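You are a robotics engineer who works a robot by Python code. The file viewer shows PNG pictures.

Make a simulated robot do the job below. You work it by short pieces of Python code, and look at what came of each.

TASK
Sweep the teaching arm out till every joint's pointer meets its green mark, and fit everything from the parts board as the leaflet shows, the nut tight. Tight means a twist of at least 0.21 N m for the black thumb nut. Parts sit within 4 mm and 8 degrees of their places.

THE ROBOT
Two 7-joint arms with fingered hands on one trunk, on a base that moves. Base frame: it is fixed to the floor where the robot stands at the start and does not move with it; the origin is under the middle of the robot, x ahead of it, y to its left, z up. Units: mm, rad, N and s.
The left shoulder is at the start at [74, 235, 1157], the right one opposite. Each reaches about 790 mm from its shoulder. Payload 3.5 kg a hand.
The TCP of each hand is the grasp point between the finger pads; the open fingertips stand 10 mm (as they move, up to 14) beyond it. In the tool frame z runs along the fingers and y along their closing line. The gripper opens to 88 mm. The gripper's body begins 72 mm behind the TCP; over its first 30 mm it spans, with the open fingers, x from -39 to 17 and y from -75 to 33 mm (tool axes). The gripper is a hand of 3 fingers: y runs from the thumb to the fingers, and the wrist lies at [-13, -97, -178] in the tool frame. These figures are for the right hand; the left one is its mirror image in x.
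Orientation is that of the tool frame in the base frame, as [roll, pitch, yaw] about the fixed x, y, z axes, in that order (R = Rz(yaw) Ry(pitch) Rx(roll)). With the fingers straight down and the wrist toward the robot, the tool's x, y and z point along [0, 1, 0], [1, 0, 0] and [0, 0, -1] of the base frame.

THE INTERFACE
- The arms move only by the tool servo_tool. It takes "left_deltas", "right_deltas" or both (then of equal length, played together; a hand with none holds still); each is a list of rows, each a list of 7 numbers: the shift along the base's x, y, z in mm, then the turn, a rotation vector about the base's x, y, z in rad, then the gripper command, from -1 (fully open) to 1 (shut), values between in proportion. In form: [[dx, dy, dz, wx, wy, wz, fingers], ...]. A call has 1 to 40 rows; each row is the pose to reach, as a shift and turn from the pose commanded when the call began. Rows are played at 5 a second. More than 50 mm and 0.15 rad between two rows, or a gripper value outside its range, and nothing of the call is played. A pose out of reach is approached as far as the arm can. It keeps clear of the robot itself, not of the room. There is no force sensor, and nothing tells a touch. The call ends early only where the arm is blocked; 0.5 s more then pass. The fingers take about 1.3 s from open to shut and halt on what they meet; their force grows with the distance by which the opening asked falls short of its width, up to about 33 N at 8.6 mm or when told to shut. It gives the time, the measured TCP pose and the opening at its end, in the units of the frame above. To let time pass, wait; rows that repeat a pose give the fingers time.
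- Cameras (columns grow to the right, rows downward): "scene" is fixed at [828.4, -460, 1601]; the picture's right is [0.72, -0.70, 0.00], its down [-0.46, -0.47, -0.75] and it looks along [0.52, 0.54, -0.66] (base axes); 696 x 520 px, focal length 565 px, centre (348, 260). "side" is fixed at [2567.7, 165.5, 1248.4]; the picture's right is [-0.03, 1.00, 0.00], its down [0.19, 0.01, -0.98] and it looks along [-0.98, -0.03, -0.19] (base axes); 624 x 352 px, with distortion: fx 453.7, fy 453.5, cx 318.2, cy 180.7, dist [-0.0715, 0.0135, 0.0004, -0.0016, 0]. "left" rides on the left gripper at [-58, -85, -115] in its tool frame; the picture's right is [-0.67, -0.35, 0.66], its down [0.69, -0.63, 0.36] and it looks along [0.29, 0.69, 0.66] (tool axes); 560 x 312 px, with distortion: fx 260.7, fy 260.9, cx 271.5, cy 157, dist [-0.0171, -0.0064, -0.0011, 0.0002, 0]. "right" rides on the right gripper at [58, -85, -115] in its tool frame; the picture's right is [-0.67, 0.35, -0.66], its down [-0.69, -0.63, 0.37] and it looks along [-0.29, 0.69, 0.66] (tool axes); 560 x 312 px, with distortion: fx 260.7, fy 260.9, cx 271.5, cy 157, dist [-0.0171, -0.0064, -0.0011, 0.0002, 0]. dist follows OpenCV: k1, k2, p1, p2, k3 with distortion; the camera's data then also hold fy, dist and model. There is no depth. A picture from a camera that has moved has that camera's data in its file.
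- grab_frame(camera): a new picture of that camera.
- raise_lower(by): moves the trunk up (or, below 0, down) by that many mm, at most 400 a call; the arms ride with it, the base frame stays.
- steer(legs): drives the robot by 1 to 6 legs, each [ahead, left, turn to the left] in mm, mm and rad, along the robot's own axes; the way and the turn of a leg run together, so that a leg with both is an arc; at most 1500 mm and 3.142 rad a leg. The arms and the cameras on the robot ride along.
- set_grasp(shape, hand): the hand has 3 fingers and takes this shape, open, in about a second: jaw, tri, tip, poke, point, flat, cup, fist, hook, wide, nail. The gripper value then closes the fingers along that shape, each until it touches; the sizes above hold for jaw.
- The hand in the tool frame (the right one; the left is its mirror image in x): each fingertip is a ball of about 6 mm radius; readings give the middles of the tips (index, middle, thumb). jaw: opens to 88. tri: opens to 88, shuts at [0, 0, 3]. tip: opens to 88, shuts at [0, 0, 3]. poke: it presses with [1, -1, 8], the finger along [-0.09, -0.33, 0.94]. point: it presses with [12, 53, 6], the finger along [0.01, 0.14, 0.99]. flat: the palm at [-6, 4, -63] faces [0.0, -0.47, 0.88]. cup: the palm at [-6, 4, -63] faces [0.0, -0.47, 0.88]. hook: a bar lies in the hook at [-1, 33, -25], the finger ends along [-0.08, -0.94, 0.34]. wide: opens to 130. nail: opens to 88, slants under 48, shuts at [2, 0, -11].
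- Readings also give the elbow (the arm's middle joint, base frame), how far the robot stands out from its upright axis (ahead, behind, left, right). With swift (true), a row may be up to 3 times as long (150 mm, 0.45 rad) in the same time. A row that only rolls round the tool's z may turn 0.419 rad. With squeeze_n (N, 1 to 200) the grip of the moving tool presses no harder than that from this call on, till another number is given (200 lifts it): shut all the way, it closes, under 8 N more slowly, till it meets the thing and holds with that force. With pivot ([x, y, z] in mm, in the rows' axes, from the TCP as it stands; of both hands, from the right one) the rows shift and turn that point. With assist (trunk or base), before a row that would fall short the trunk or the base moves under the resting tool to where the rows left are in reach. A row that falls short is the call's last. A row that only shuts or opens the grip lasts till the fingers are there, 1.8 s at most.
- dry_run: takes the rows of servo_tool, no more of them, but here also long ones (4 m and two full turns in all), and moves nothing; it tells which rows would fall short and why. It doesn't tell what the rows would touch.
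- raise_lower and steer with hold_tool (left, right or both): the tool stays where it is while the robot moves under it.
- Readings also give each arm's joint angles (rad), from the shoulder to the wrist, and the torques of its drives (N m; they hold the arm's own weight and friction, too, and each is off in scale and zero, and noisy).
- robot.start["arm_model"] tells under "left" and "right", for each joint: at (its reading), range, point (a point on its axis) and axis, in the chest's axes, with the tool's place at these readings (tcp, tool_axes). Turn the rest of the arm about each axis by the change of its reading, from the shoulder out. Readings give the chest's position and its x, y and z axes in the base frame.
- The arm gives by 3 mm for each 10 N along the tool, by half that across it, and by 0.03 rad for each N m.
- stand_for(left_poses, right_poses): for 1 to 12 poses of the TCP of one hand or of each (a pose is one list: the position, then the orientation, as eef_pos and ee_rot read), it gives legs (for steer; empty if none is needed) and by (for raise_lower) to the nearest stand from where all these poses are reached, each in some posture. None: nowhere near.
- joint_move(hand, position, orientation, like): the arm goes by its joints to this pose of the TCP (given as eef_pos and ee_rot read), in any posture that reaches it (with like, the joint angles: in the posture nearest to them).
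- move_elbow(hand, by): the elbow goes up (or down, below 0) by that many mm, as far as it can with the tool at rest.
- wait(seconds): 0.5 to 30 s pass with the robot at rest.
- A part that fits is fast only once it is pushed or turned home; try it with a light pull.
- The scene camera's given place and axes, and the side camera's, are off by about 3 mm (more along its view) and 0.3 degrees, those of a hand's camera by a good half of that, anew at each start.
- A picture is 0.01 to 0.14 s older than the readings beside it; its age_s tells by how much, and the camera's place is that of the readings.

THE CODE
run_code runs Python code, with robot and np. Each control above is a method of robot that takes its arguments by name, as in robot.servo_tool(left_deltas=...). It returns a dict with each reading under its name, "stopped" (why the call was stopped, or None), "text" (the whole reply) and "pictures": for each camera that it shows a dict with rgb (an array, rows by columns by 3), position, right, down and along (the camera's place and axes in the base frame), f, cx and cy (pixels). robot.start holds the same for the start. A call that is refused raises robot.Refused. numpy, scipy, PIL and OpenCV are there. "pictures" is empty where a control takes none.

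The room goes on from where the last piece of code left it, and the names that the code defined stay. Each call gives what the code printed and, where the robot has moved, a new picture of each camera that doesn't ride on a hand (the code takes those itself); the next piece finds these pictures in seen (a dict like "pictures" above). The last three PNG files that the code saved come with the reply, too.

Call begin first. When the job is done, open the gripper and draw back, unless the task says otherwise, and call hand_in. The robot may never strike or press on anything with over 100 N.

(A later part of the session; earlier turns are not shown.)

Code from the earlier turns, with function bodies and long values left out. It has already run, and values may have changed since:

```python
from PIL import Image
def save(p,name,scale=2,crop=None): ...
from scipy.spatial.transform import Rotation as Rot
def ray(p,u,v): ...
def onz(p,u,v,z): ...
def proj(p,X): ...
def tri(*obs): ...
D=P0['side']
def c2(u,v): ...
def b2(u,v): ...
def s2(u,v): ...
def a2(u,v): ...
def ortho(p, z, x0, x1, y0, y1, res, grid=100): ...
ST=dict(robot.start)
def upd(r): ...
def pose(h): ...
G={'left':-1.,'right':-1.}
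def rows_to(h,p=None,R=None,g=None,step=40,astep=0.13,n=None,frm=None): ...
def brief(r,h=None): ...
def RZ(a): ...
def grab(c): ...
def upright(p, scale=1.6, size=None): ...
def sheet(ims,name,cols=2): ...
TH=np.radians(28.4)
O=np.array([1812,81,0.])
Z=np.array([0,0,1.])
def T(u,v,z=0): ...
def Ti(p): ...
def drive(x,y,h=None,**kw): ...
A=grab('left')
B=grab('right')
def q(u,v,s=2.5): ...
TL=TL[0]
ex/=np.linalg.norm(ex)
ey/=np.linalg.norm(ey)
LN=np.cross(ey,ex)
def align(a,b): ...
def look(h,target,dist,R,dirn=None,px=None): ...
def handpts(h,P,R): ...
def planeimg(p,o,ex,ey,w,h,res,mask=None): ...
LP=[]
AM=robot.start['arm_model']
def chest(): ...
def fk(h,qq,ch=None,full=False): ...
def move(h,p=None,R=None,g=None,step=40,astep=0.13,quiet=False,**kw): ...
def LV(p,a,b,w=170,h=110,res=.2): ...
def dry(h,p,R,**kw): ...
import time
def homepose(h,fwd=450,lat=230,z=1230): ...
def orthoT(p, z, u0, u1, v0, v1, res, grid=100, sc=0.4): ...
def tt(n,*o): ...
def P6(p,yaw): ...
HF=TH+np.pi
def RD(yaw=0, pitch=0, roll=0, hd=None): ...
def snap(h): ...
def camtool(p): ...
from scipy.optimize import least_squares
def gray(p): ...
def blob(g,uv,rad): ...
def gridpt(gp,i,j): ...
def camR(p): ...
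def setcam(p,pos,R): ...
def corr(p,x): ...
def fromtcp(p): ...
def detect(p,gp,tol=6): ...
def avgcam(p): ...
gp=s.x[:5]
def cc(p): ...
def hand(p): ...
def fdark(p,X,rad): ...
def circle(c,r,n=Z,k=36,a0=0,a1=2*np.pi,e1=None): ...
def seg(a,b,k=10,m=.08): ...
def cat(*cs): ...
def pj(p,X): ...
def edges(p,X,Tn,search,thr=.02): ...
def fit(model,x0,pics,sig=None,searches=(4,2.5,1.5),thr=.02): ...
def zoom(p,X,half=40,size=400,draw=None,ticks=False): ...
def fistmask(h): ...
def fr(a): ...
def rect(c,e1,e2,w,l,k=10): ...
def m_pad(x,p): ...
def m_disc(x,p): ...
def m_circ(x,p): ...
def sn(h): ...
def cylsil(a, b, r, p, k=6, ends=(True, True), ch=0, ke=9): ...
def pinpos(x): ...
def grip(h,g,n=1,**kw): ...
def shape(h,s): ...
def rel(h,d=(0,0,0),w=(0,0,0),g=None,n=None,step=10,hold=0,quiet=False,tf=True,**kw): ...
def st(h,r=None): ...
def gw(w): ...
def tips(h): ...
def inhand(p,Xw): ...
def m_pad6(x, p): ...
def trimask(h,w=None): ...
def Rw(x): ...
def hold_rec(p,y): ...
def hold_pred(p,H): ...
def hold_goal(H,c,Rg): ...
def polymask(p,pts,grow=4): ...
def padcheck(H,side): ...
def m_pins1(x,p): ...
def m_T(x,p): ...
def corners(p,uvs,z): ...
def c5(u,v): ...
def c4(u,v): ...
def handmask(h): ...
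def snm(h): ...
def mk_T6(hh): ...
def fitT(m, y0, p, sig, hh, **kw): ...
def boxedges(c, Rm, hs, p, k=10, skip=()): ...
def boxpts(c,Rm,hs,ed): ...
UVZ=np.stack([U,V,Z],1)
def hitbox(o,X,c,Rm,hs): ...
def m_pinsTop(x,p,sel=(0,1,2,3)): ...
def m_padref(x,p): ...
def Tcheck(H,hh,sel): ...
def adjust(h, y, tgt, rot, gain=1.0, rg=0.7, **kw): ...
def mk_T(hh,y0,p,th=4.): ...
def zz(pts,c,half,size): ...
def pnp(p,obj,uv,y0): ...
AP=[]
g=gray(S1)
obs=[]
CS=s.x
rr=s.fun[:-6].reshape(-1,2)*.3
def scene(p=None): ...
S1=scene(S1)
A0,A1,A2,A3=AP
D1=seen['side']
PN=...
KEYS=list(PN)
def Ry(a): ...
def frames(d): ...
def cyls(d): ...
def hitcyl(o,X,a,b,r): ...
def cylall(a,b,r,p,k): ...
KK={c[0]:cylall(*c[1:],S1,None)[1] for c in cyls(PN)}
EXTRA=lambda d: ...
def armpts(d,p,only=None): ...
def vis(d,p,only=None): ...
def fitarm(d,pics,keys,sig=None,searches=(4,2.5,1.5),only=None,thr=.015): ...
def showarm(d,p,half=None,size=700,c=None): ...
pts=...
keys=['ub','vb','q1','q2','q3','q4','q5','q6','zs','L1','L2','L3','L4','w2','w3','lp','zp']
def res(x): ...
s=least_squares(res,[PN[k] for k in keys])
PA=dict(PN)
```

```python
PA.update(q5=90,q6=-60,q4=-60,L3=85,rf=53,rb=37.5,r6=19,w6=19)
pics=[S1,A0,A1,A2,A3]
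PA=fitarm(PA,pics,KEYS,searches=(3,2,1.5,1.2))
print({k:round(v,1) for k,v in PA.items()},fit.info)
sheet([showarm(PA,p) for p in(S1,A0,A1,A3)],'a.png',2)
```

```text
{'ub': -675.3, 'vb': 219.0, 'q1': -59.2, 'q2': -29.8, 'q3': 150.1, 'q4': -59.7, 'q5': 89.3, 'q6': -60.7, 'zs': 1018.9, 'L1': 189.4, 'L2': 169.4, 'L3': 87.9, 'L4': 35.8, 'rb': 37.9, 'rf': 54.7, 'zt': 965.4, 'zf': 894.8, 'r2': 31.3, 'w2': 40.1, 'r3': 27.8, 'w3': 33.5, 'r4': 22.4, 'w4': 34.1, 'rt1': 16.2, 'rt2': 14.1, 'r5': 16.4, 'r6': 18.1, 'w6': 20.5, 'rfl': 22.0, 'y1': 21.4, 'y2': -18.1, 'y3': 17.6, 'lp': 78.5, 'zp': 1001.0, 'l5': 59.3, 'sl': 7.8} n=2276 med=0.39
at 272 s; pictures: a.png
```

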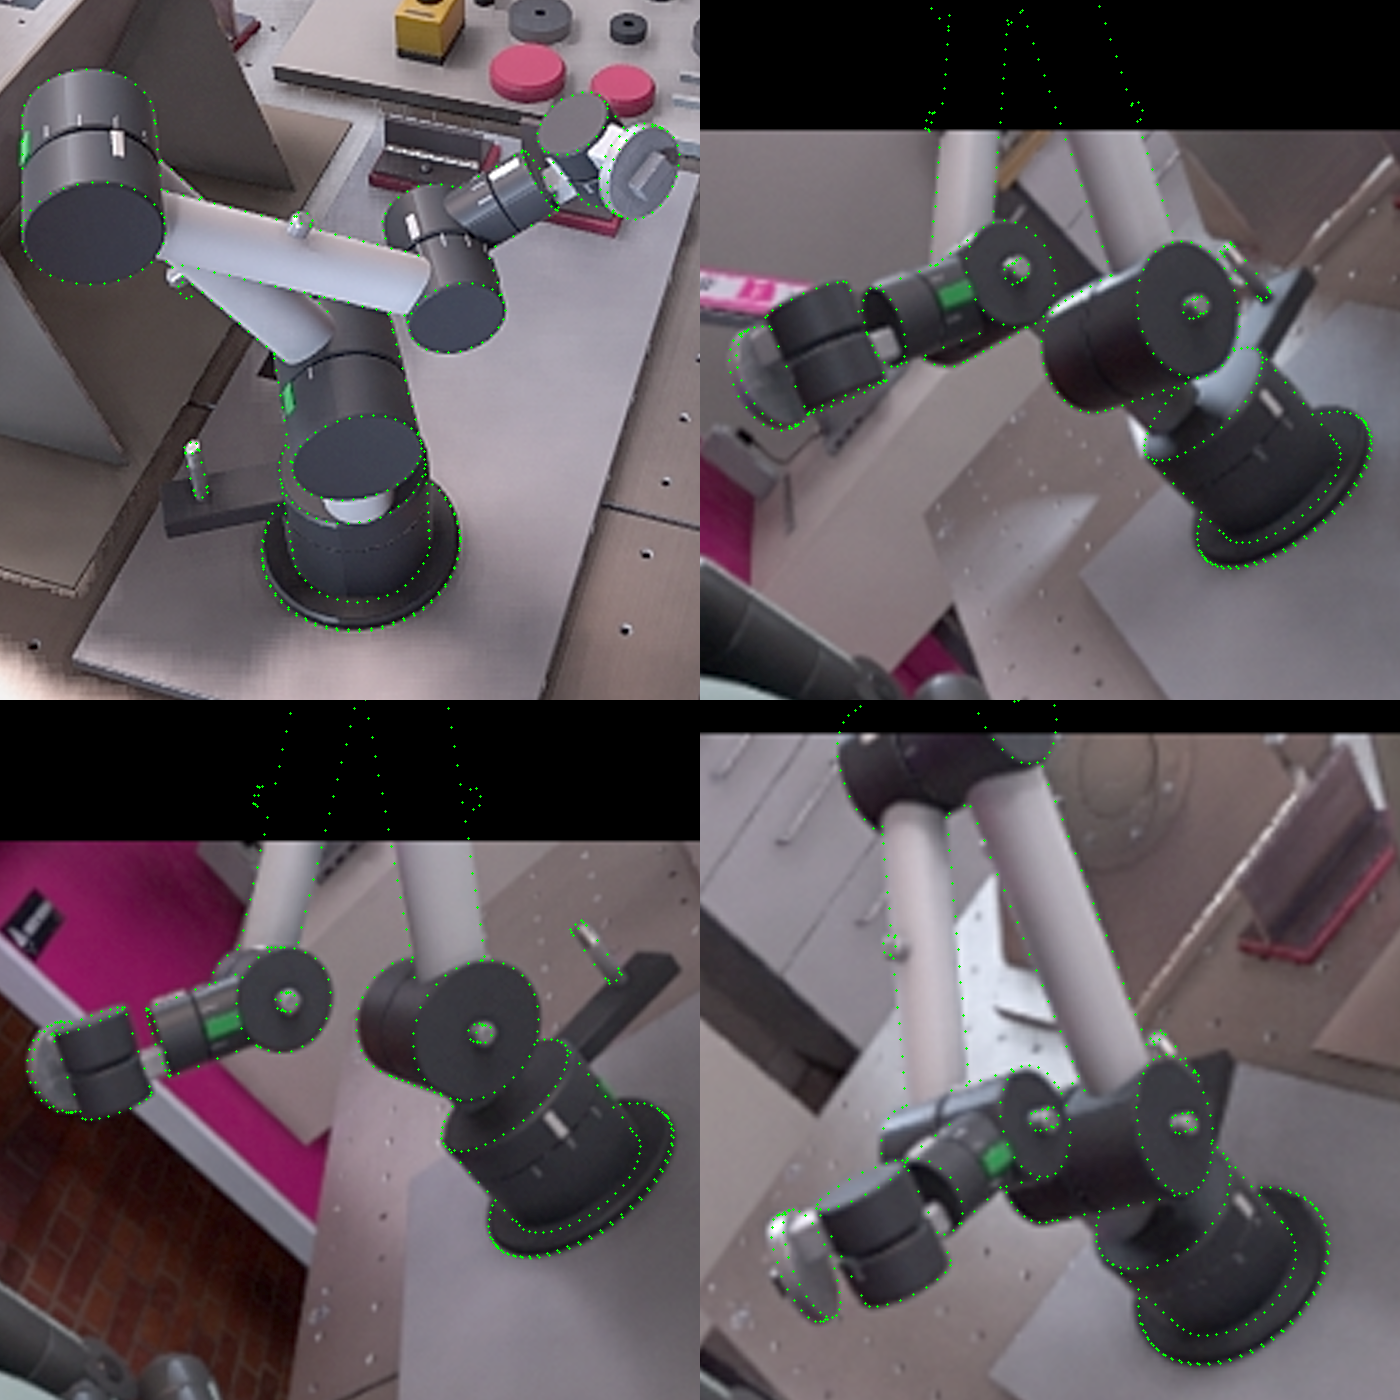

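```python
move('left',*homepose('left',420,230,1260))
P,R=homepose('right',430,230,1260)
print(dry('right',P,R))
r=upd(robot.joint_move(hand='right',position=list(map(float,P)),orientation=list(map(float,Rot.from_matrix(R).as_euler('xyz'))),like=[1.9,1.34,-1.17,1.89,-2.2,1.77,-2.69]));print(ST['right_joint angles'])
r=drive(*T(700,415)[:2])
r=drive(*T(700,1330)[:2])
r=drive(*T(-600,1330)[:2])
r=drive(*T(-900,1330)[:2],TH-np.pi/2)
B0=snm('left');B1=snm('right')
sheet([upright(B0,1.3),upright(B1,1.3)],'a.png')
```

```text
t=274.0 stopped=None | left [1611.2, 173.6, 1261.2] [-3.138, 0.002, -1.073] w=0.0
every row is in reach
[2.11, 1.471, -1.122, 1.955, -2.115, 2.026, -2.822]
base [2232.9, 781.5, -2.652] T [703.4 416.    0. ] None t 279.0
base [1794.7, 1587.2, -2.646] T [ 701.2 1333.2    0. ] None t 283.9
base [648.3, 961.7, -2.643] T [-604.8 1328.2    0. ] None t 290.6
base [384.0, 827.1, -1.071] T [-901.3 1335.5    0. ] None t 296.5
at 296 s; pictures: scene, side, a.png
```

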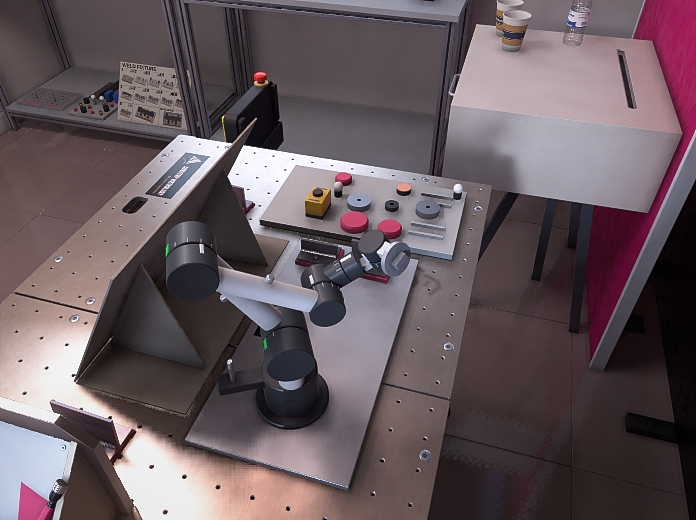

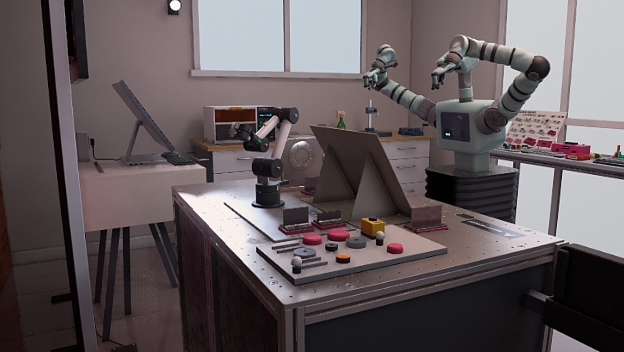

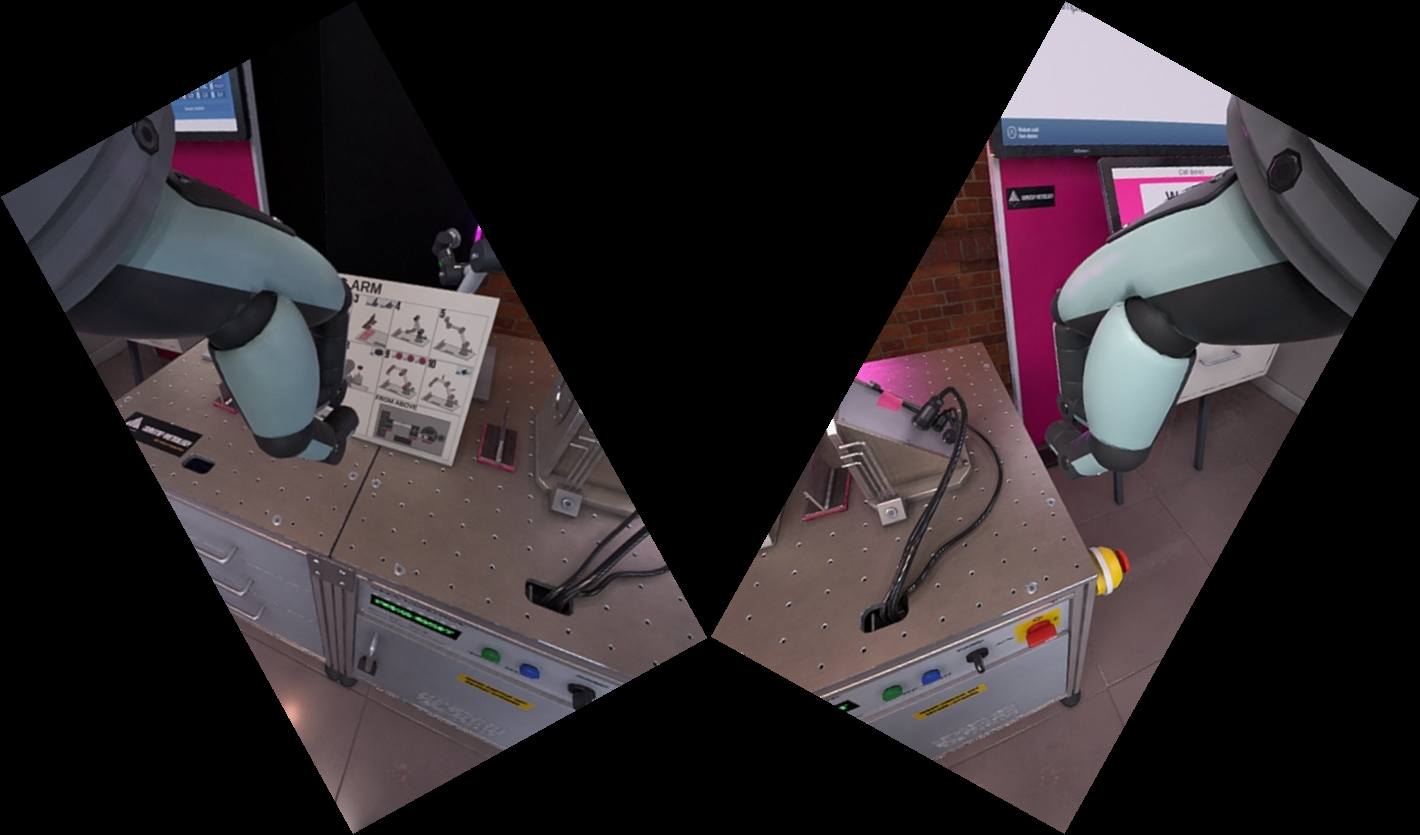

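```python
r=drive(*T(-900,1200)[:2])
HL=TH-np.pi/2
PD=[]
for P,yaw,pit in[((-720,720,1280),-.5,0),((-780,600,1330),-.3,-.3),((-900,650,1250),-.3,0)]:
    R=RD(yaw,pit,hd=HL);t=dry('left',T(*P),R)
    if 'every' not in t: print(P,t);continue
    move('left',T(*P),R,quiet=True);PD.append(snm('left'))
for i,p in enumerate(PD): Image.fromarray(zoom(p,(380,156),180,1080,ticks=True)[72:1010]).save('abc'[i]+'.png')
```

```text
base [452.9, 711.5, -1.065] T [-895.6 1201.     0. ] None t 298.4
(-780, 600, 1330) left hand would fall short: row 4 (row 4: the arm is stretched; short by 19.0 mm and 0.052 rad; the last pose is in reach with the trunk moved by 100.0 mm; with assist the robot looks for a place from which the rows are in reach)
at 302 s; pictures: scene, side, a.png, b.png
```

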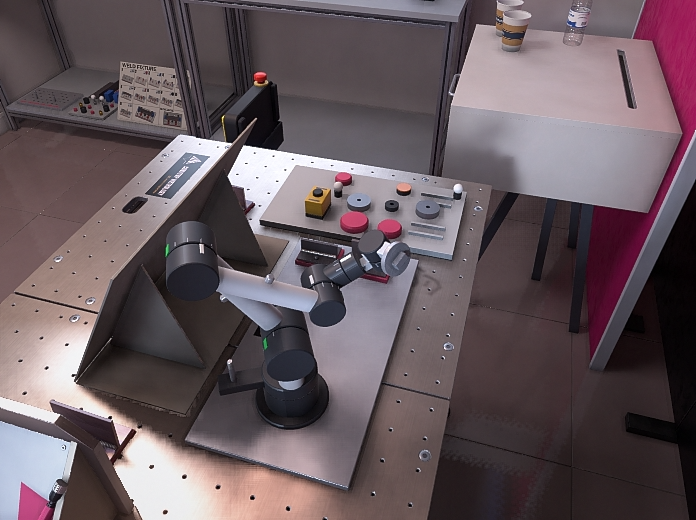

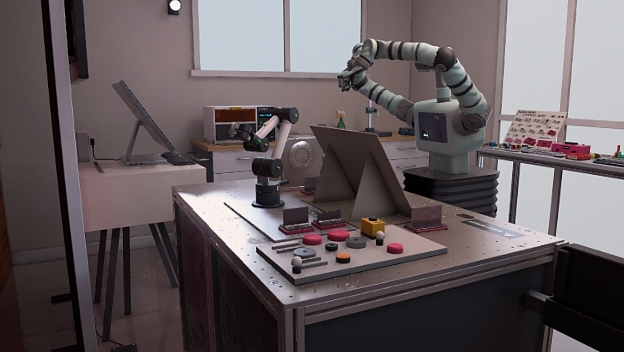

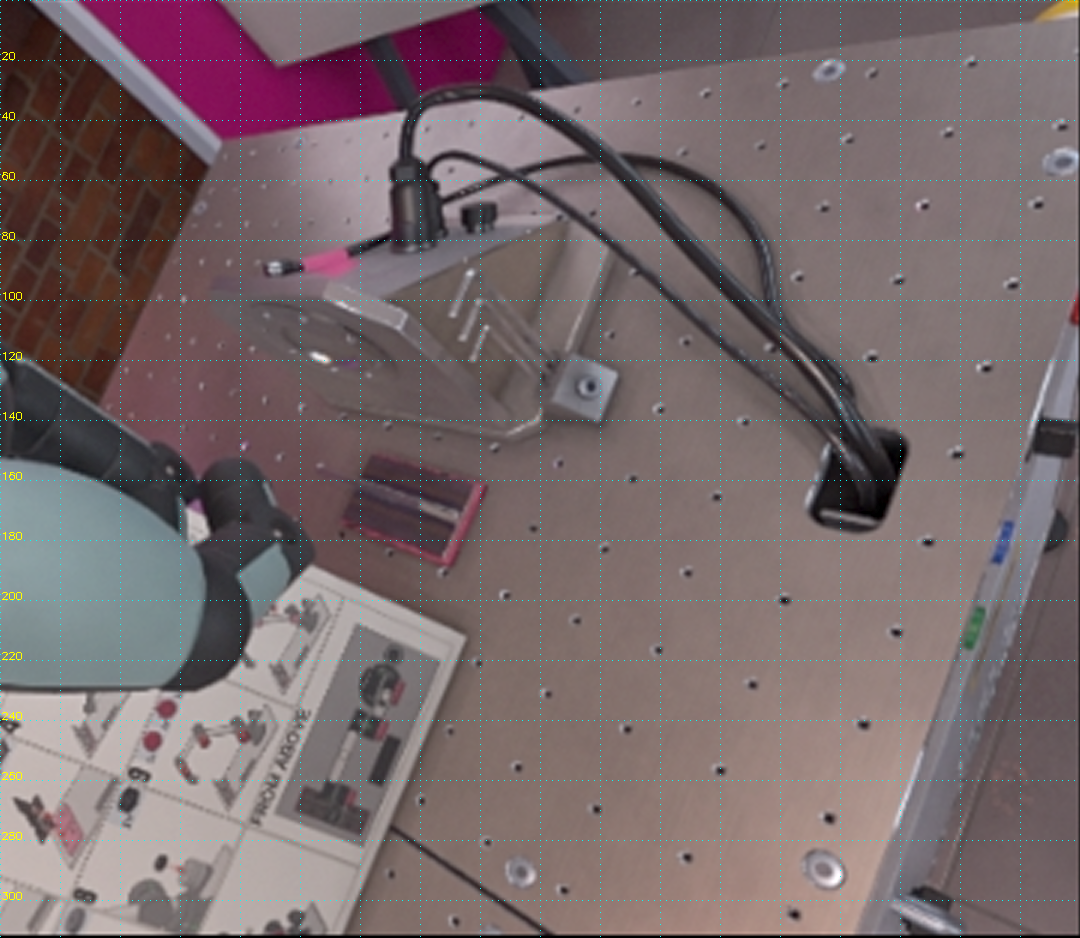

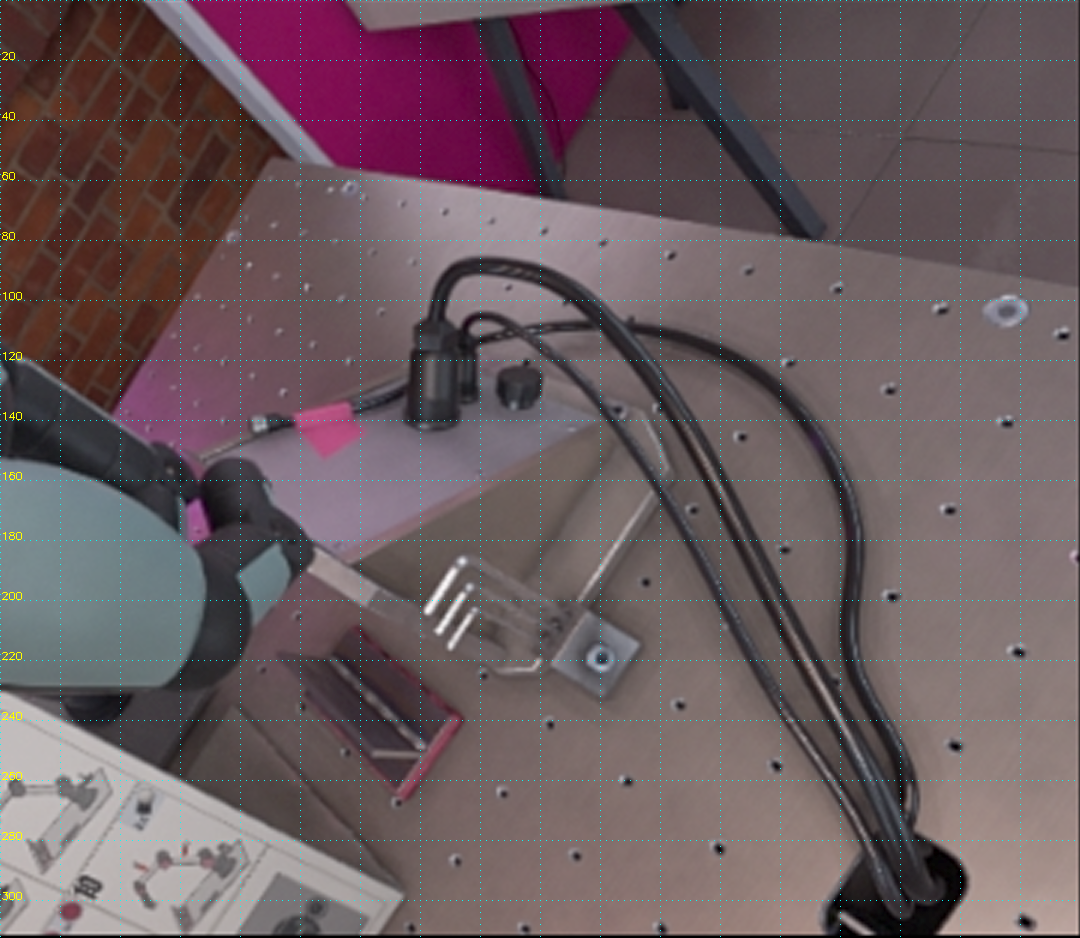

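```python
def z3(u,v): return (200+u/3,v/3)
def d10(u,v): return (215+(u+.5)/10-.5,95+(v+.5)/10-.5)
a,b=PD
tt('ped corner hi',(a,*z3(405,315)),(b,*z3(375,590)))
tt('ped top left',(a,*z3(340,282)),(D1,*d10(1000,408)))
tt('ped top right',(a,*z3(215,280)),(D1,*d10(730,440)))
tt('cable top',(a,*z3(480,92)),(b,*z3(495,265)))
tt('hexkey',(a,*z3(472,272)),(b,*z3(465,562)))
tt('connector',(a,*z3(275,268)),(b,*z3(262,424)))
tt('coupon top',(a,*z3(415,492)),(b,*z3(373,753)))
tt('disc',(a,*z3(320,335)),(D1,*d10(870,603)))
sheet([zoom(B0,(430,230),110,770,ticks=True),zoom(B1,(130,200),120,770,ticks=True),zoom(A,(480,250),80,770,ticks=True),zoom(B,(50,270),60,770,ticks=True)],'a.png',2)
```

```text
ped corner hi [-900.5  527.3 1049.1] [0.4 0.4]
ped top left [-899.4  503.9 1089.2] [1.8 1.8]
ped top right [-897.3  386.2 1083.5] [0.5 0.5]
cable top [-1077.5   480.5  1032.3] [10.5 10.5]
hexkey [-934.9  554.2 1041.5] [0.6 0.6]
connector [-940.9  370.9 1026.5] [0.4 0.4]
coupon top [-816.8  525.6  963.5] [1.9 1.9]
disc [-892.5  441.  1019.4] [2.3 2.3]
at 302 s; pictures: a.png
```

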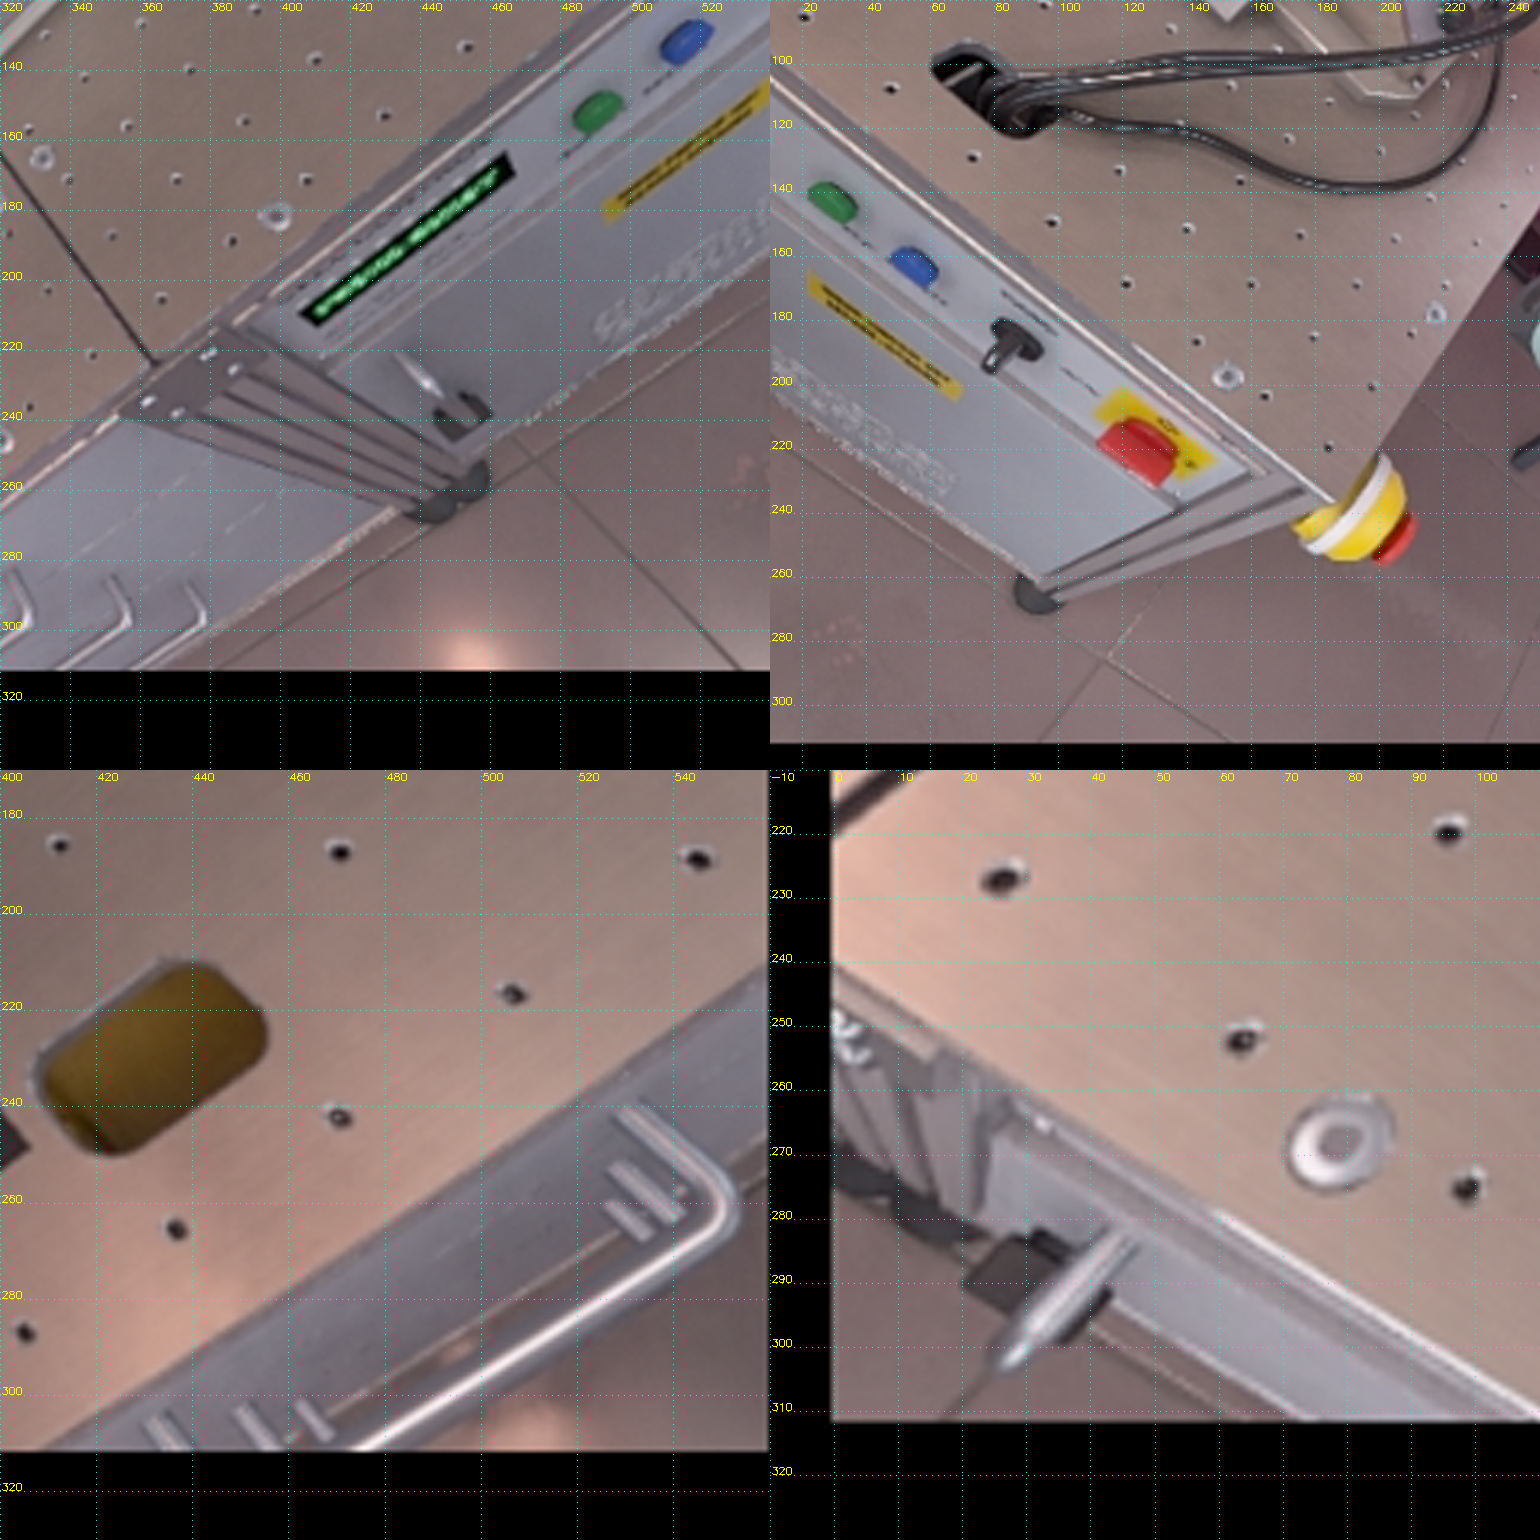

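```python
def chest_at(u,v,hd,dz):
    Rz_=RZ(hd);c=T(u,v,0)+Rz_@np.array([13.5,0,1148+dz]);return c,Rz_@np.array([[0.9897,0,-0.1429],[0,1,0],[0.1429,0,0.9897]]).T
LO=np.array(AM['left']['range'])[:,0];HI=np.array(AM['left']['range'])[:,1]
def ik(h,P,R,q0,ch=None,it=60,center=0.0):
    qq=np.array(q0,float)
    for i in range(it):
        p_,R_,pts,ax=fk(h,qq,ch,True);e=np.r_[(P-p_)/200,Rot.from_matrix(R@R_.T).as_rotvec()]
        if np.linalg.norm(e)<2e-3 and (center==0 or i>15): break
        J=np.r_[np.cross(ax,p_-pts).T/200,ax.T]
        mg=np.minimum(qq-LO,HI-qq);W=np.diag(np.clip(mg/.25,.05,1))
        Jp=W@J.T@np.linalg.inv(J@W@J.T+1e-3*np.eye(6));dq=Jp@e
        if center and i<it-12:
            gq=np.exp(-(qq-LO)/.35)-np.exp(-(HI-qq)/.35);dq+=center*(np.eye(7)-Jp@J)@gq
        dq*=min(1,.4/(abs(dq).max()+1e-9));qq=np.clip(qq+dq,LO+.01,HI-.01)
    p_,R_=fk(h,qq,ch);e=np.r_[(P-p_)/200,Rot.from_matrix(R@R_.T).as_rotvec()]
    return qq,np.linalg.norm(e)
def spheres(h,qq=None,ch=None,PR=None,fingers=None):
    s=1 if h=='right' else -1;out=[]
    if qq is not None:
        P,R,pts,ax=fk(h,qq,ch,True)
        for a,b,r,n in((pts[1],pts[3],52,7),(pts[3],pts[5],45,8)): out+=[(a+(b-a)*t,r,'arm') for t in np.linspace(0,1,n)]
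    else: P,R=PR
    L=[((-13,-97,-178),45,'wrist'),((-13,-70,-143),42,'wrist'),((-12,-45,-115),34,'wrist'),((-10,-25,-92),30,'body'),((-8,5,-78),27,'body'),((58,-85,-115),22,'cam'),((30,-80,-128),14,'cam'),((-2,28,-55),20,'knuckle'),((0,-35,-55),20,'knuckle')]
    out+=[(P+R@(np.array(c)*[s,1,1]),r,n) for c,r,n in L]
    return out
def sdbox(X,c,hs):
    d=np.abs(X-c)-hs;return np.linalg.norm(np.maximum(d,0),axis=1)+np.minimum(d.max(1),0)
def sdcyl(X,a,b,r):
    n=b-a;L=np.linalg.norm(n);n=n/L;t=(X-a)@n;rad=np.linalg.norm(X-a-t[:,None]*n,axis=1)
    d=np.stack([rad-r,np.abs(t-L/2)-L/2],1);return np.linalg.norm(np.maximum(d,0),axis=1)+np.minimum(d.max(1),0)
OBST={'table':((-600,400,440),(602,402,440)),'ped':((-995,455,985),(107,103,107)),'deco1':((-817,490,920),(30,45,46)),'deco2':((-265,535,920),(35,45,46)),'board':((-175,248,887),(108,198,9)),
      'gus1':((-650,440,930),(4,100,50)),'gus2':((-430,440,930),(4,100,50)),'gus1b':((-650,445,1030),(4,52,60)),'gus2b':((-430,445,1030),(4,52,60)),'coupT':((-367,183.5,920),(29,40,37)),'coupS':((-367,283.5,910),(29,40,25)),'plate':((-548,222,886),(237,121,7))}
def clearance(sp,d=None,skip=()):
    X=np.array([s[0] for s in sp]);r=np.array([s[1] for s in sp]);Xt=(X-O)@UVZ;best=[]
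    for n,(c,hs) in OBST.items():
        if n not in skip: best.append((n,sdbox(Xt,np.array(c),np.array(hs))-r))
    Ll=np.stack([(X-TL)@ex,(X-TL)@ey,(X-TL)@LN],1);best.append(('leaflet',sdbox(Ll,np.array([209,150,-2]),np.array([211,152,3]))-r))
    for c in cyls(d or PA):
        if c[0] not in skip: best.append((c[0],sdcyl(X,*c[1:])-r))
    n,dd=min(best,key=lambda t:t[1].min());return round(float(dd.min())),n,sp[int(dd.argmin())][2]
rng=np.random.default_rng(0)
def seeds(h,n):
    return [np.array(ST[h+'_joint angles']),np.array(AM[h]['at'])]+[rng.uniform(LO+.2,HI-.2) for i in range(n)]
def plan(h,poses,ch=None,n=10,models=None,skip=(),top=3,verbose=True,seedlist=None):
    res=[]
    for s_ in (seedlist or seeds(h,n)):
        qq=s_;mg=9;cl=(999,);q0=None;ok=True
        for k,(P,R) in enumerate(poses):
            qn,e=ik(h,P,R,qq,ch,it=60 if k==0 else 30,center=.25 if k==0 else .05)
            if e>.01 or (k and abs(qn-qq).max()>1.0): ok=False;break
            qq=qn;q0=qq if q0 is None else q0;mg=min(mg,np.minimum(qq-LO,HI-qq).min())
            cl=min(cl,clearance(spheres(h,qq,ch),models[k] if models else None,skip))
        if ok and not any(abs(q0-r[2]).max()<.4 for r in res): res.append((mg,cl,q0,qq))
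    res.sort(key=lambda r:-(min(r[0],.4)+min(r[1][0],25)/50))
    if verbose:
        for r in res[:top]: print('  margin %.2f'%r[0],r[1],np.round(r[2],2).tolist(),'->',np.round(r[3],2).tolist(),'elbowT',Ti(fk(h,r[2],ch,True)[2][3]).round())
        if not res: print('  none')
    return res
def md(**k): d=dict(PA);d.update(k);return d
def j1pose(q1,yaw0=0,pit=.6,gap=0):
    f=frames(md(q1=q1));tip=f['E']+f['Y']*(PA['w2']+6+gap)-f['R1'][:,0]*13+Z*11
    R=RD(0,pit,hd=TH+np.radians(q1)*.5-np.pi/2+yaw0);return tip-R@np.array([0,3,3.]),R
t_=time.time()
for h,hd,u in(('left',HF,-500),('left',HF,-650),('right',TH,-800),('right',TH,-950)):
    print(h,u);qs=[-60,-40,-20,0];plan(h,[j1pose(a) for a in qs],chest_at(u,1070,hd,120),n=5,models=[md(q1=a) for a in qs],top=2)
print(time.time()-t_)
```

```text
left -500
  margin 0.45 (29, 'el', 'knuckle') [2.22, 1.05, 1.9, 2.06, -0.13, -1.51, -1.69] -> [1.92, 0.74, 2.06, 1.68, -0.27, -0.38, -1.5] elbowT [-758.  657. 1443.]
left -650
  margin 0.42 (29, 'el', 'knuckle') [0.23, 0.76, 2.05, 2.02, 1.38, -2.25, 0.2] -> [0.48, 0.69, 1.53, 1.91, 0.21, -1.58, 0.3] elbowT [-721.  605. 1062.]
right -800
  none
right -950
  margin 0.45 (30, 'el', 'knuckle') [1.7, 0.41, 1.87, 1.7, 0.66, 0.53, -2.46] -> [2.37, 1.08, 2.03, 1.85, 0.15, -0.67, -2.29] elbowT [-580.  787. 1287.]
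  margin 0.09 (30, 'el', 'knuckle') [0.46, 2.05, -0.75, 1.68, 1.75, -2.25, 2.91] -> [0.78, 2.47, -1.56, 1.88, 0.81, -1.0, 2.5] elbowT [-870.  556. 1390.]
2.364694833755493
at 302 s; pictures: none, as the robot has not moved
```

```python
def tool(zdir,ydir):
    z=np.array(zdir,float);z/=np.linalg.norm(z);y=np.array(ydir,float);y=y-z*(y@z);y/=np.linalg.norm(y);return np.stack([np.cross(y,z),y,z],1)
def j1pose(q1,pit=.25,up=0):
    f=frames(md(q1=q1));X1=f['R1'][:,0];Y=f['Y'];c=f['E']+Y*(PA['w2']-PA['w3'])/2-X1*11+Z*(12+up)
    R=tool(-Z*np.cos(pit)-Y*np.sin(pit),-Y);return c-R[:,2]*3,R
def j2pose(q2,sgn,roll=.75,up=0,q1=.44):
    f=frames(md(q1=q1,q2=q2));X2,Y,Z2=f['R2'].T;c=f['E']+Y*22
    R=tool(-Z2*np.cos(roll)-Y*np.sin(roll),sgn*X2);return c-R[:,2]*(3+up),R
for h,hd,u,sg in(('left',HF,-500,-1),('left',HF,-620,-1),('right',TH,-750,1),('right',TH,-870,1)):
  for dz in(130,220):
    ch=chest_at(u,1070,hd,dz)
    print(h,u,dz);qs=[-60,-40,-20,0];plan(h,[j1pose(a) for a in qs],ch,n=6,models=[md(q1=a) for a in qs],top=1)
    qs=[-30,-10,10,30];plan(h,[j2pose(a,sg) for a in qs],ch,n=6,models=[md(q1=0,q2=a) for a in qs],top=1)
```

```text
left -500 130
  margin 0.44 (15, 'el', 'knuckle') [2.53, 1.31, 1.82, 1.47, -1.08, -1.33, -1.56] -> [1.89, 1.02, 2.02, 1.19, -1.58, -0.61, -0.17] elbowT [-675.  615. 1476.]
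  margin 0.50 (11, 'el', 'knuckle') [-0.6, 1.64, 0.78, 1.11, -2.26, 1.38, 1.82] -> [-0.47, 0.76, 1.63, 1.39, -1.92, 1.27, 1.38] elbowT [-534.  531. 1319.]
left -500 220
  margin 0.58 (15, 'el', 'knuckle') [0.48, 0.8, 1.67, 1.54, 1.21, -2.28, -0.05] -> [0.66, 0.83, 1.28, 1.23, -0.06, -1.5, 0.64] elbowT [-648.  603. 1186.]
  margin 0.11 (11, 'el', 'knuckle') [1.05, 0.82, 1.64, 1.22, 1.98, 1.62, 0.55] -> [0.51, 1.05, 2.45, 1.29, 2.63, 2.33, 0.14] elbowT [-770.  630. 1274.]
left -620 130
  none
  margin 0.46 (11, 'el', 'knuckle') [-0.32, 1.18, 1.25, 1.37, 1.4, -1.95, -0.65] -> [-0.39, 0.85, 2.11, 1.12, 1.97, -1.84, -1.08] elbowT [-606.  543. 1198.]
left -620 220
  margin 0.53 (15, 'el', 'knuckle') [0.06, 0.8, 1.82, 1.52, 1.62, -2.33, 0.03] -> [0.36, 0.82, 1.45, 1.45, 0.27, -1.65, 0.57] elbowT [-652.  594. 1175.]
  margin 0.47 (11, 'el', 'knuckle') [-0.02, 0.92, 1.27, 1.42, 1.06, -1.93, -0.88] -> [-0.3, 0.76, 2.09, 1.03, 1.93, -1.8, -1.31] elbowT [-650.  574. 1203.]
right -750 130
  margin 0.52 (15, 'el', 'knuckle') [0.78, 0.91, 1.55, 1.6, -0.74, -1.89, 1.02] -> [0.52, 1.21, 2.04, 1.4, 0.14, -1.8, -0.09] elbowT [-539.  595. 1157.]
  margin 0.20 (11, 'el', 'knuckle') [-0.92, 0.75, 1.45, 1.16, -1.16, 1.13, 1.05] -> [-0.88, 1.35, 1.18, 1.34, -2.37, 1.48, 1.67] elbowT [-933.  636. 1207.]
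right -750 220
  margin 0.63 (15, 'el', 'knuckle') [0.56, 0.72, 1.58, 1.62, -0.53, -1.93, 1.22] -> [0.11, 0.86, 1.93, 1.45, 0.52, -1.69, 0.2] elbowT [-576.  622. 1178.]
  margin 0.41 (11, 'el', 'knuckle') [-0.58, 0.67, 1.62, 1.07, -1.62, 1.35, 0.89] -> [-0.72, 1.25, 0.93, 1.38, -2.42, 1.31, 1.78] elbowT [-884.  635. 1216.]
right -870 130
  margin 0.71 (15, 'el', 'knuckle') [1.53, 0.81, 1.72, 1.41, -1.78, -1.29, 1.17] -> [1.77, 1.23, 1.86, 1.45, -0.85, -1.0, -0.76] elbowT [-547.  666. 1292.]
  margin 0.63 (11, 'el', 'knuckle') [2.14, 1.71, 1.94, 1.29, -0.25, -1.99, -2.12] -> [1.56, 0.94, 1.76, 1.14, -0.8, -1.42, -1.84] elbowT [-764.  551. 1388.]
right -870 220
  margin 0.82 (15, 'el', 'knuckle') [0.74, 0.7, 1.36, 1.43, -0.62, -2.05, 1.51] -> [0.29, 0.82, 1.64, 1.5, 0.36, -1.68, 0.41] elbowT [-645.  637. 1200.]
  margin 0.85 (11, 'el', 'knuckle') [-0.25, 0.66, 1.63, 1.32, 1.84, -1.33, -1.25] -> [0.01, 1.26, 0.63, 1.14, 1.21, -1.56, -0.6] elbowT [-923.  625. 1164.]
at 302 s; pictures: none, as the robot has not moved
```

```python
def eul(R): return [float(a) for a in Rot.from_matrix(R).as_euler('xyz')]
def jm(h,P,R,like=None):
    kw={} if like is None else {'like':[float(a) for a in like]}
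    r=upd(robot.joint_move(hand=h,position=[float(a) for a in P],orientation=eul(R),**kw));st(h,r);print('  q',ST[h+'_joint angles'],'elbow',Ti(ST[h+'_elbow']).round());return r
def trunk(dz,**kw):
    by=dz-(ST['chest position'][2]-1148);r=upd(robot.raise_lower(by=float(by),**kw));print('trunk',ST['chest position'][2]-1148,r['stopped']);return r
def clr(h,d=None,skip=()): return clearance(spheres(h,np.array(ST[h+'_joint angles'])),d,skip)
move('left',*homepose('left',420,230,1260))
trunk(200)
r=drive(*T(-870,1300)[:2],TH)
r=drive(*T(-870,1120)[:2],TH)
r=drive(*T(-870,1075)[:2])
print(ST['stands out'])
shape('right','tri')
qs=[-60,-40,-20,0];res=plan('right',[j1pose(-59.5,up=130),j1pose(-59.5,up=60)]+[j1pose(a) for a in qs],None,n=10,models=[PA,PA]+[md(q1=a) for a in qs])
```

```text
t=304.5 stopped=None | left [857.3, 458.2, 1261.2] [3.14, 0.002, 0.509] w=0.0
trunk 199.5999999999999 None
base [423.1, 809.2, 0.499] T [-875.4 1301.2    0. ] None t 312.3
base [523.2, 649.8, 0.497] T [-863.2 1113.3    0. ] None t 314.7
base [529.8, 613.3, 0.497] T [-874.7 1078.1    0. ] None t 316.2
[468.0, 260.0, 525.0, 523.0]
  margin 0.61 (15, 'el', 'knuckle') [0.92, 0.94, 1.1, 1.19, -0.63, -2.25, 1.56] -> [0.28, 0.84, 1.49, 1.44, 0.26, -1.66, 0.47] elbowT [-661.  610. 1295.]
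  margin 0.29 (15, 'el', 'knuckle') [1.55, 0.82, 1.65, 1.2, 0.4, 1.44, -2.62] -> [2.48, 1.5, 2.11, 1.37, -0.18, -0.11, -2.67] elbowT [-598.  672. 1412.]
  margin 0.27 (15, 'el', 'knuckle') [-0.14, 2.17, -0.41, 1.13, -2.39, 2.21, -1.96] -> [0.07, 2.24, -1.37, 1.44, -2.01, 0.3, -1.35] elbowT [-830.  579. 1505.]
at 317 s; pictures: scene, side
```

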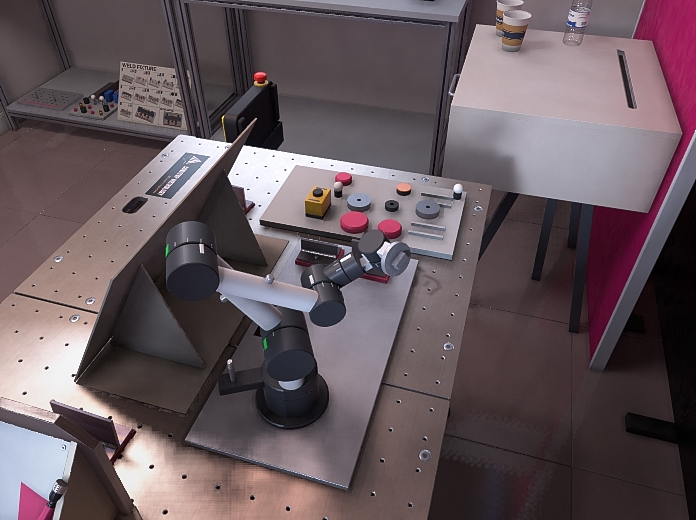

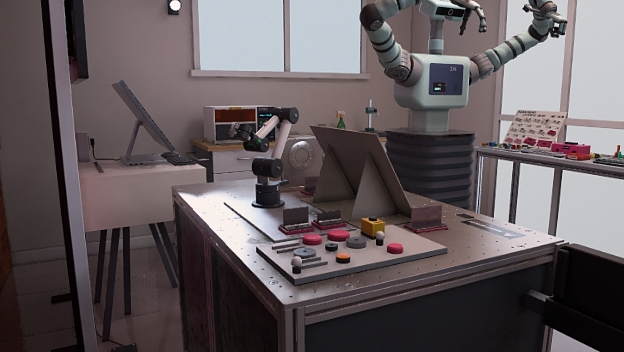

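```python
jm('right',*j1pose(-59.5,up=130),like=res[2][2])
move('right',*j1pose(-59.5,up=55),step=20)
print(clr('right'))
p=snm('right');d=fitarm(PA,[p],['ub','vb','zs'],sig=[3,3,1],searches=(4,2.5,1.5));print({k:round(d[k]-PA[k],1) for k in('ub','vb','zs')},fit.info)
Image.fromarray(showarm(d,p,190,1000,(190,156))).save('a.png')
rows=[]
def path_rows(h,poses,g=None):
    P0,R0=pose(h);g=G[h] if g is None else g
    return [list(map(float,np.r_[P-P0,Rot.from_matrix(R@R0.T).as_rotvec(),g])) for P,R in poses]
print(robot.dry_run(right_deltas=path_rows('right',[j1pose(-59.5,up=25)]+[j1pose(a) for a in np.linspace(-59.5,.5,16)]))['text'])
```

```text
right T [-725.1  310.8 1327.8] rpy [2.896, 0.004, -0.544] w 83.4 stop None
  q [-0.131, 2.185, -0.447, 1.127, -2.337, 2.171, -1.951] elbow [-825.  587. 1508.]
t=322.3 stopped=None | right [1024.9, 9.9, 1253.2] [2.889, -0.003, -0.546] w=83.4
(70, 'el', 'knuckle')
{'ub': -1.2, 'vb': 0.7, 'zs': -0.8} n=187 med=0.53
every row is in reach
right fingertips at the last pose, as now bent (base frame): [[1050.0, -133.0, 1209.0], [1038.0, -141.0, 1207.0], [997.0, -51.0, 1185.0]]
at 322 s; pictures: scene, side, a.png
```

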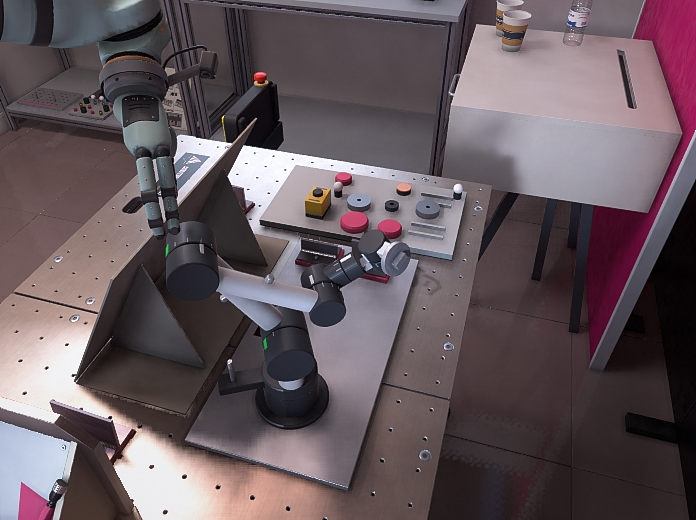

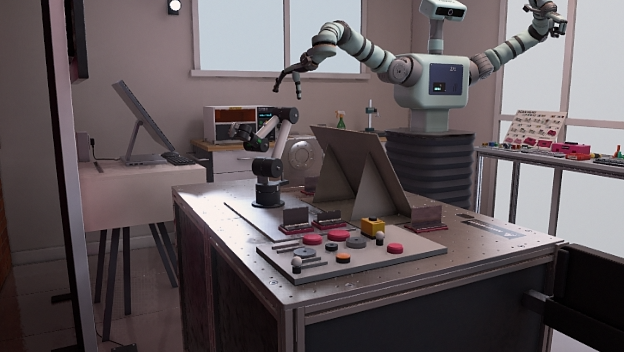

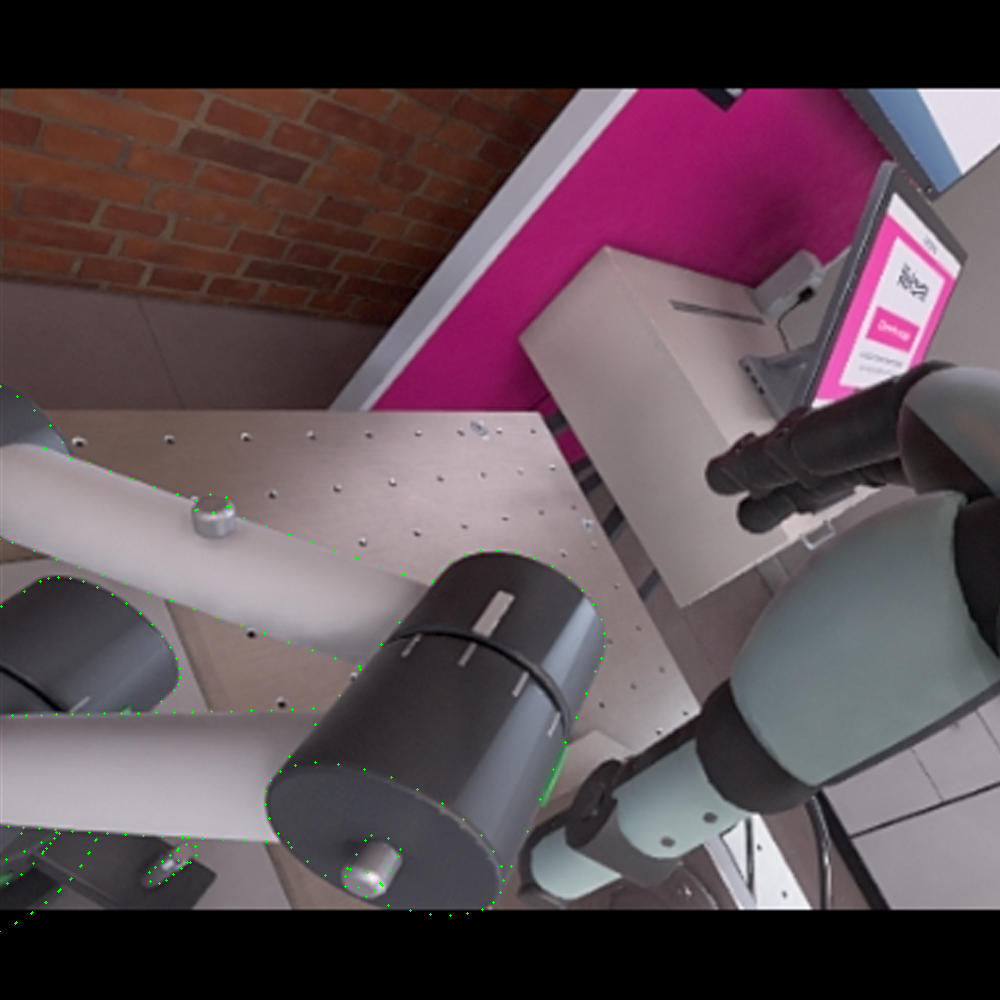

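```python
def j1pose(q1,pit=.12,up=0):
    f=frames(md(q1=q1));X1=f['R1'][:,0];Y=f['Y'];c=f['E']+Y*(PA['w2']-PA['w3'])/2-X1*15+Z*(9+up)
    R=tool(-Z*np.cos(pit)-Y*np.sin(pit),-Y);return c-R[:,2]*3,R
print(robot.dry_run(right_deltas=path_rows('right',[j1pose(-59.5,up=25)]+[j1pose(a) for a in np.linspace(-59.5,.5,16)]))['text'].split('\n')[0])
grip('right',-1)
move('right',*j1pose(-59.5,up=40),step=10);move('right',*j1pose(-59.5),step=8)
def follow(h,fn,a0,a1,n,hold=0,**kw):
    # rows relative to the nominal start pose, so that reading noise does not enter
    P0,R0=fn(a0);rows=[]
    for a in np.linspace(a0,a1,n+1)[1:]:
        P,R=fn(a);rows.append(list(map(float,np.r_[P-P0,Rot.from_matrix(R@R0.T).as_rotvec(),G[h]])))
    rows+=[rows[-1]]*hold
    r=upd(robot.servo_tool(**{h+'_deltas':rows},**kw));P,R=fn(a1);Pm,Rm=pose(h)
    print('at %.1f'%a1,'dev(T)',(Pm-P)@UVZ,'rot',np.round(Rot.from_matrix(Rm@R.T).as_rotvec()@UVZ,3).tolist(),'w',ST[h+'_grip_width'],'tq',ST[h+'_joint torques'],r['stopped'],'clr',clr(h,skip=[c[0] for c in cyls(PA)]))
    for ln in r['text'].split('\n'):
        if 'out of reach' in ln or 'blocked' in ln or 'short' in ln: print('!!',ln)
    return r
QS=['q1','q2','q3','q4','q5','q6']
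def angles(keys=QS,extra=(),show='a.png',searches=(5,3,2,1.5),**guess):
    global PA
    s_=scene();d=fitarm(md(**guess),[s_,*extra],keys,searches=searches);PA=d
    print({k:round(d[k],1) for k in QS},fit.info)
    if show: sheet([showarm(d,p,size=800) for p in (s_,*extra)],show,2 if extra else 1)
grip('right',1,squeeze_n=10);st('right');print(ST['right_fingertips'],ST['right_joint torques'])
follow('right',j1pose,-59.5,-51.5,8)
angles(['q1'],q1=-54)
```

```text
every row is in reach
t=323.5 stopped=None | right [1023.1, 12.1, 1236.3] [3.016, 0.001, -0.536] w=83.4
t=325.1 stopped=None | right [1021.2, 12.7, 1195.3] [3.026, -0.002, -0.545] w=83.4
right T [-727.7  315.9 1195.5] rpy [3.026, -0.002, -0.545] w 73.6 stop None
[[6.9, 49.0, 1.6], [-8.0, 44.6, 2.7], [-0.1, -41.5, 2.2]] [3.52, 17.15, 3.52, -2.31, -0.46, -0.04, -0.03]
at -51.5 dev(T) [4.2 3.8 0.7] rot [0.001, -0.008, -0.008] w 73.7 tq [-0.56, 18.75, -1.52, -4.52, -1.54, 0.51, -0.17] None clr (103, 'leaflet', 'knuckle')
{'q1': -55.1, 'q2': -29.8, 'q3': 150.1, 'q4': -59.7, 'q5': 89.3, 'q6': -60.7} n=491 med=0.37
at 328 s; pictures: scene, side, a.png
```

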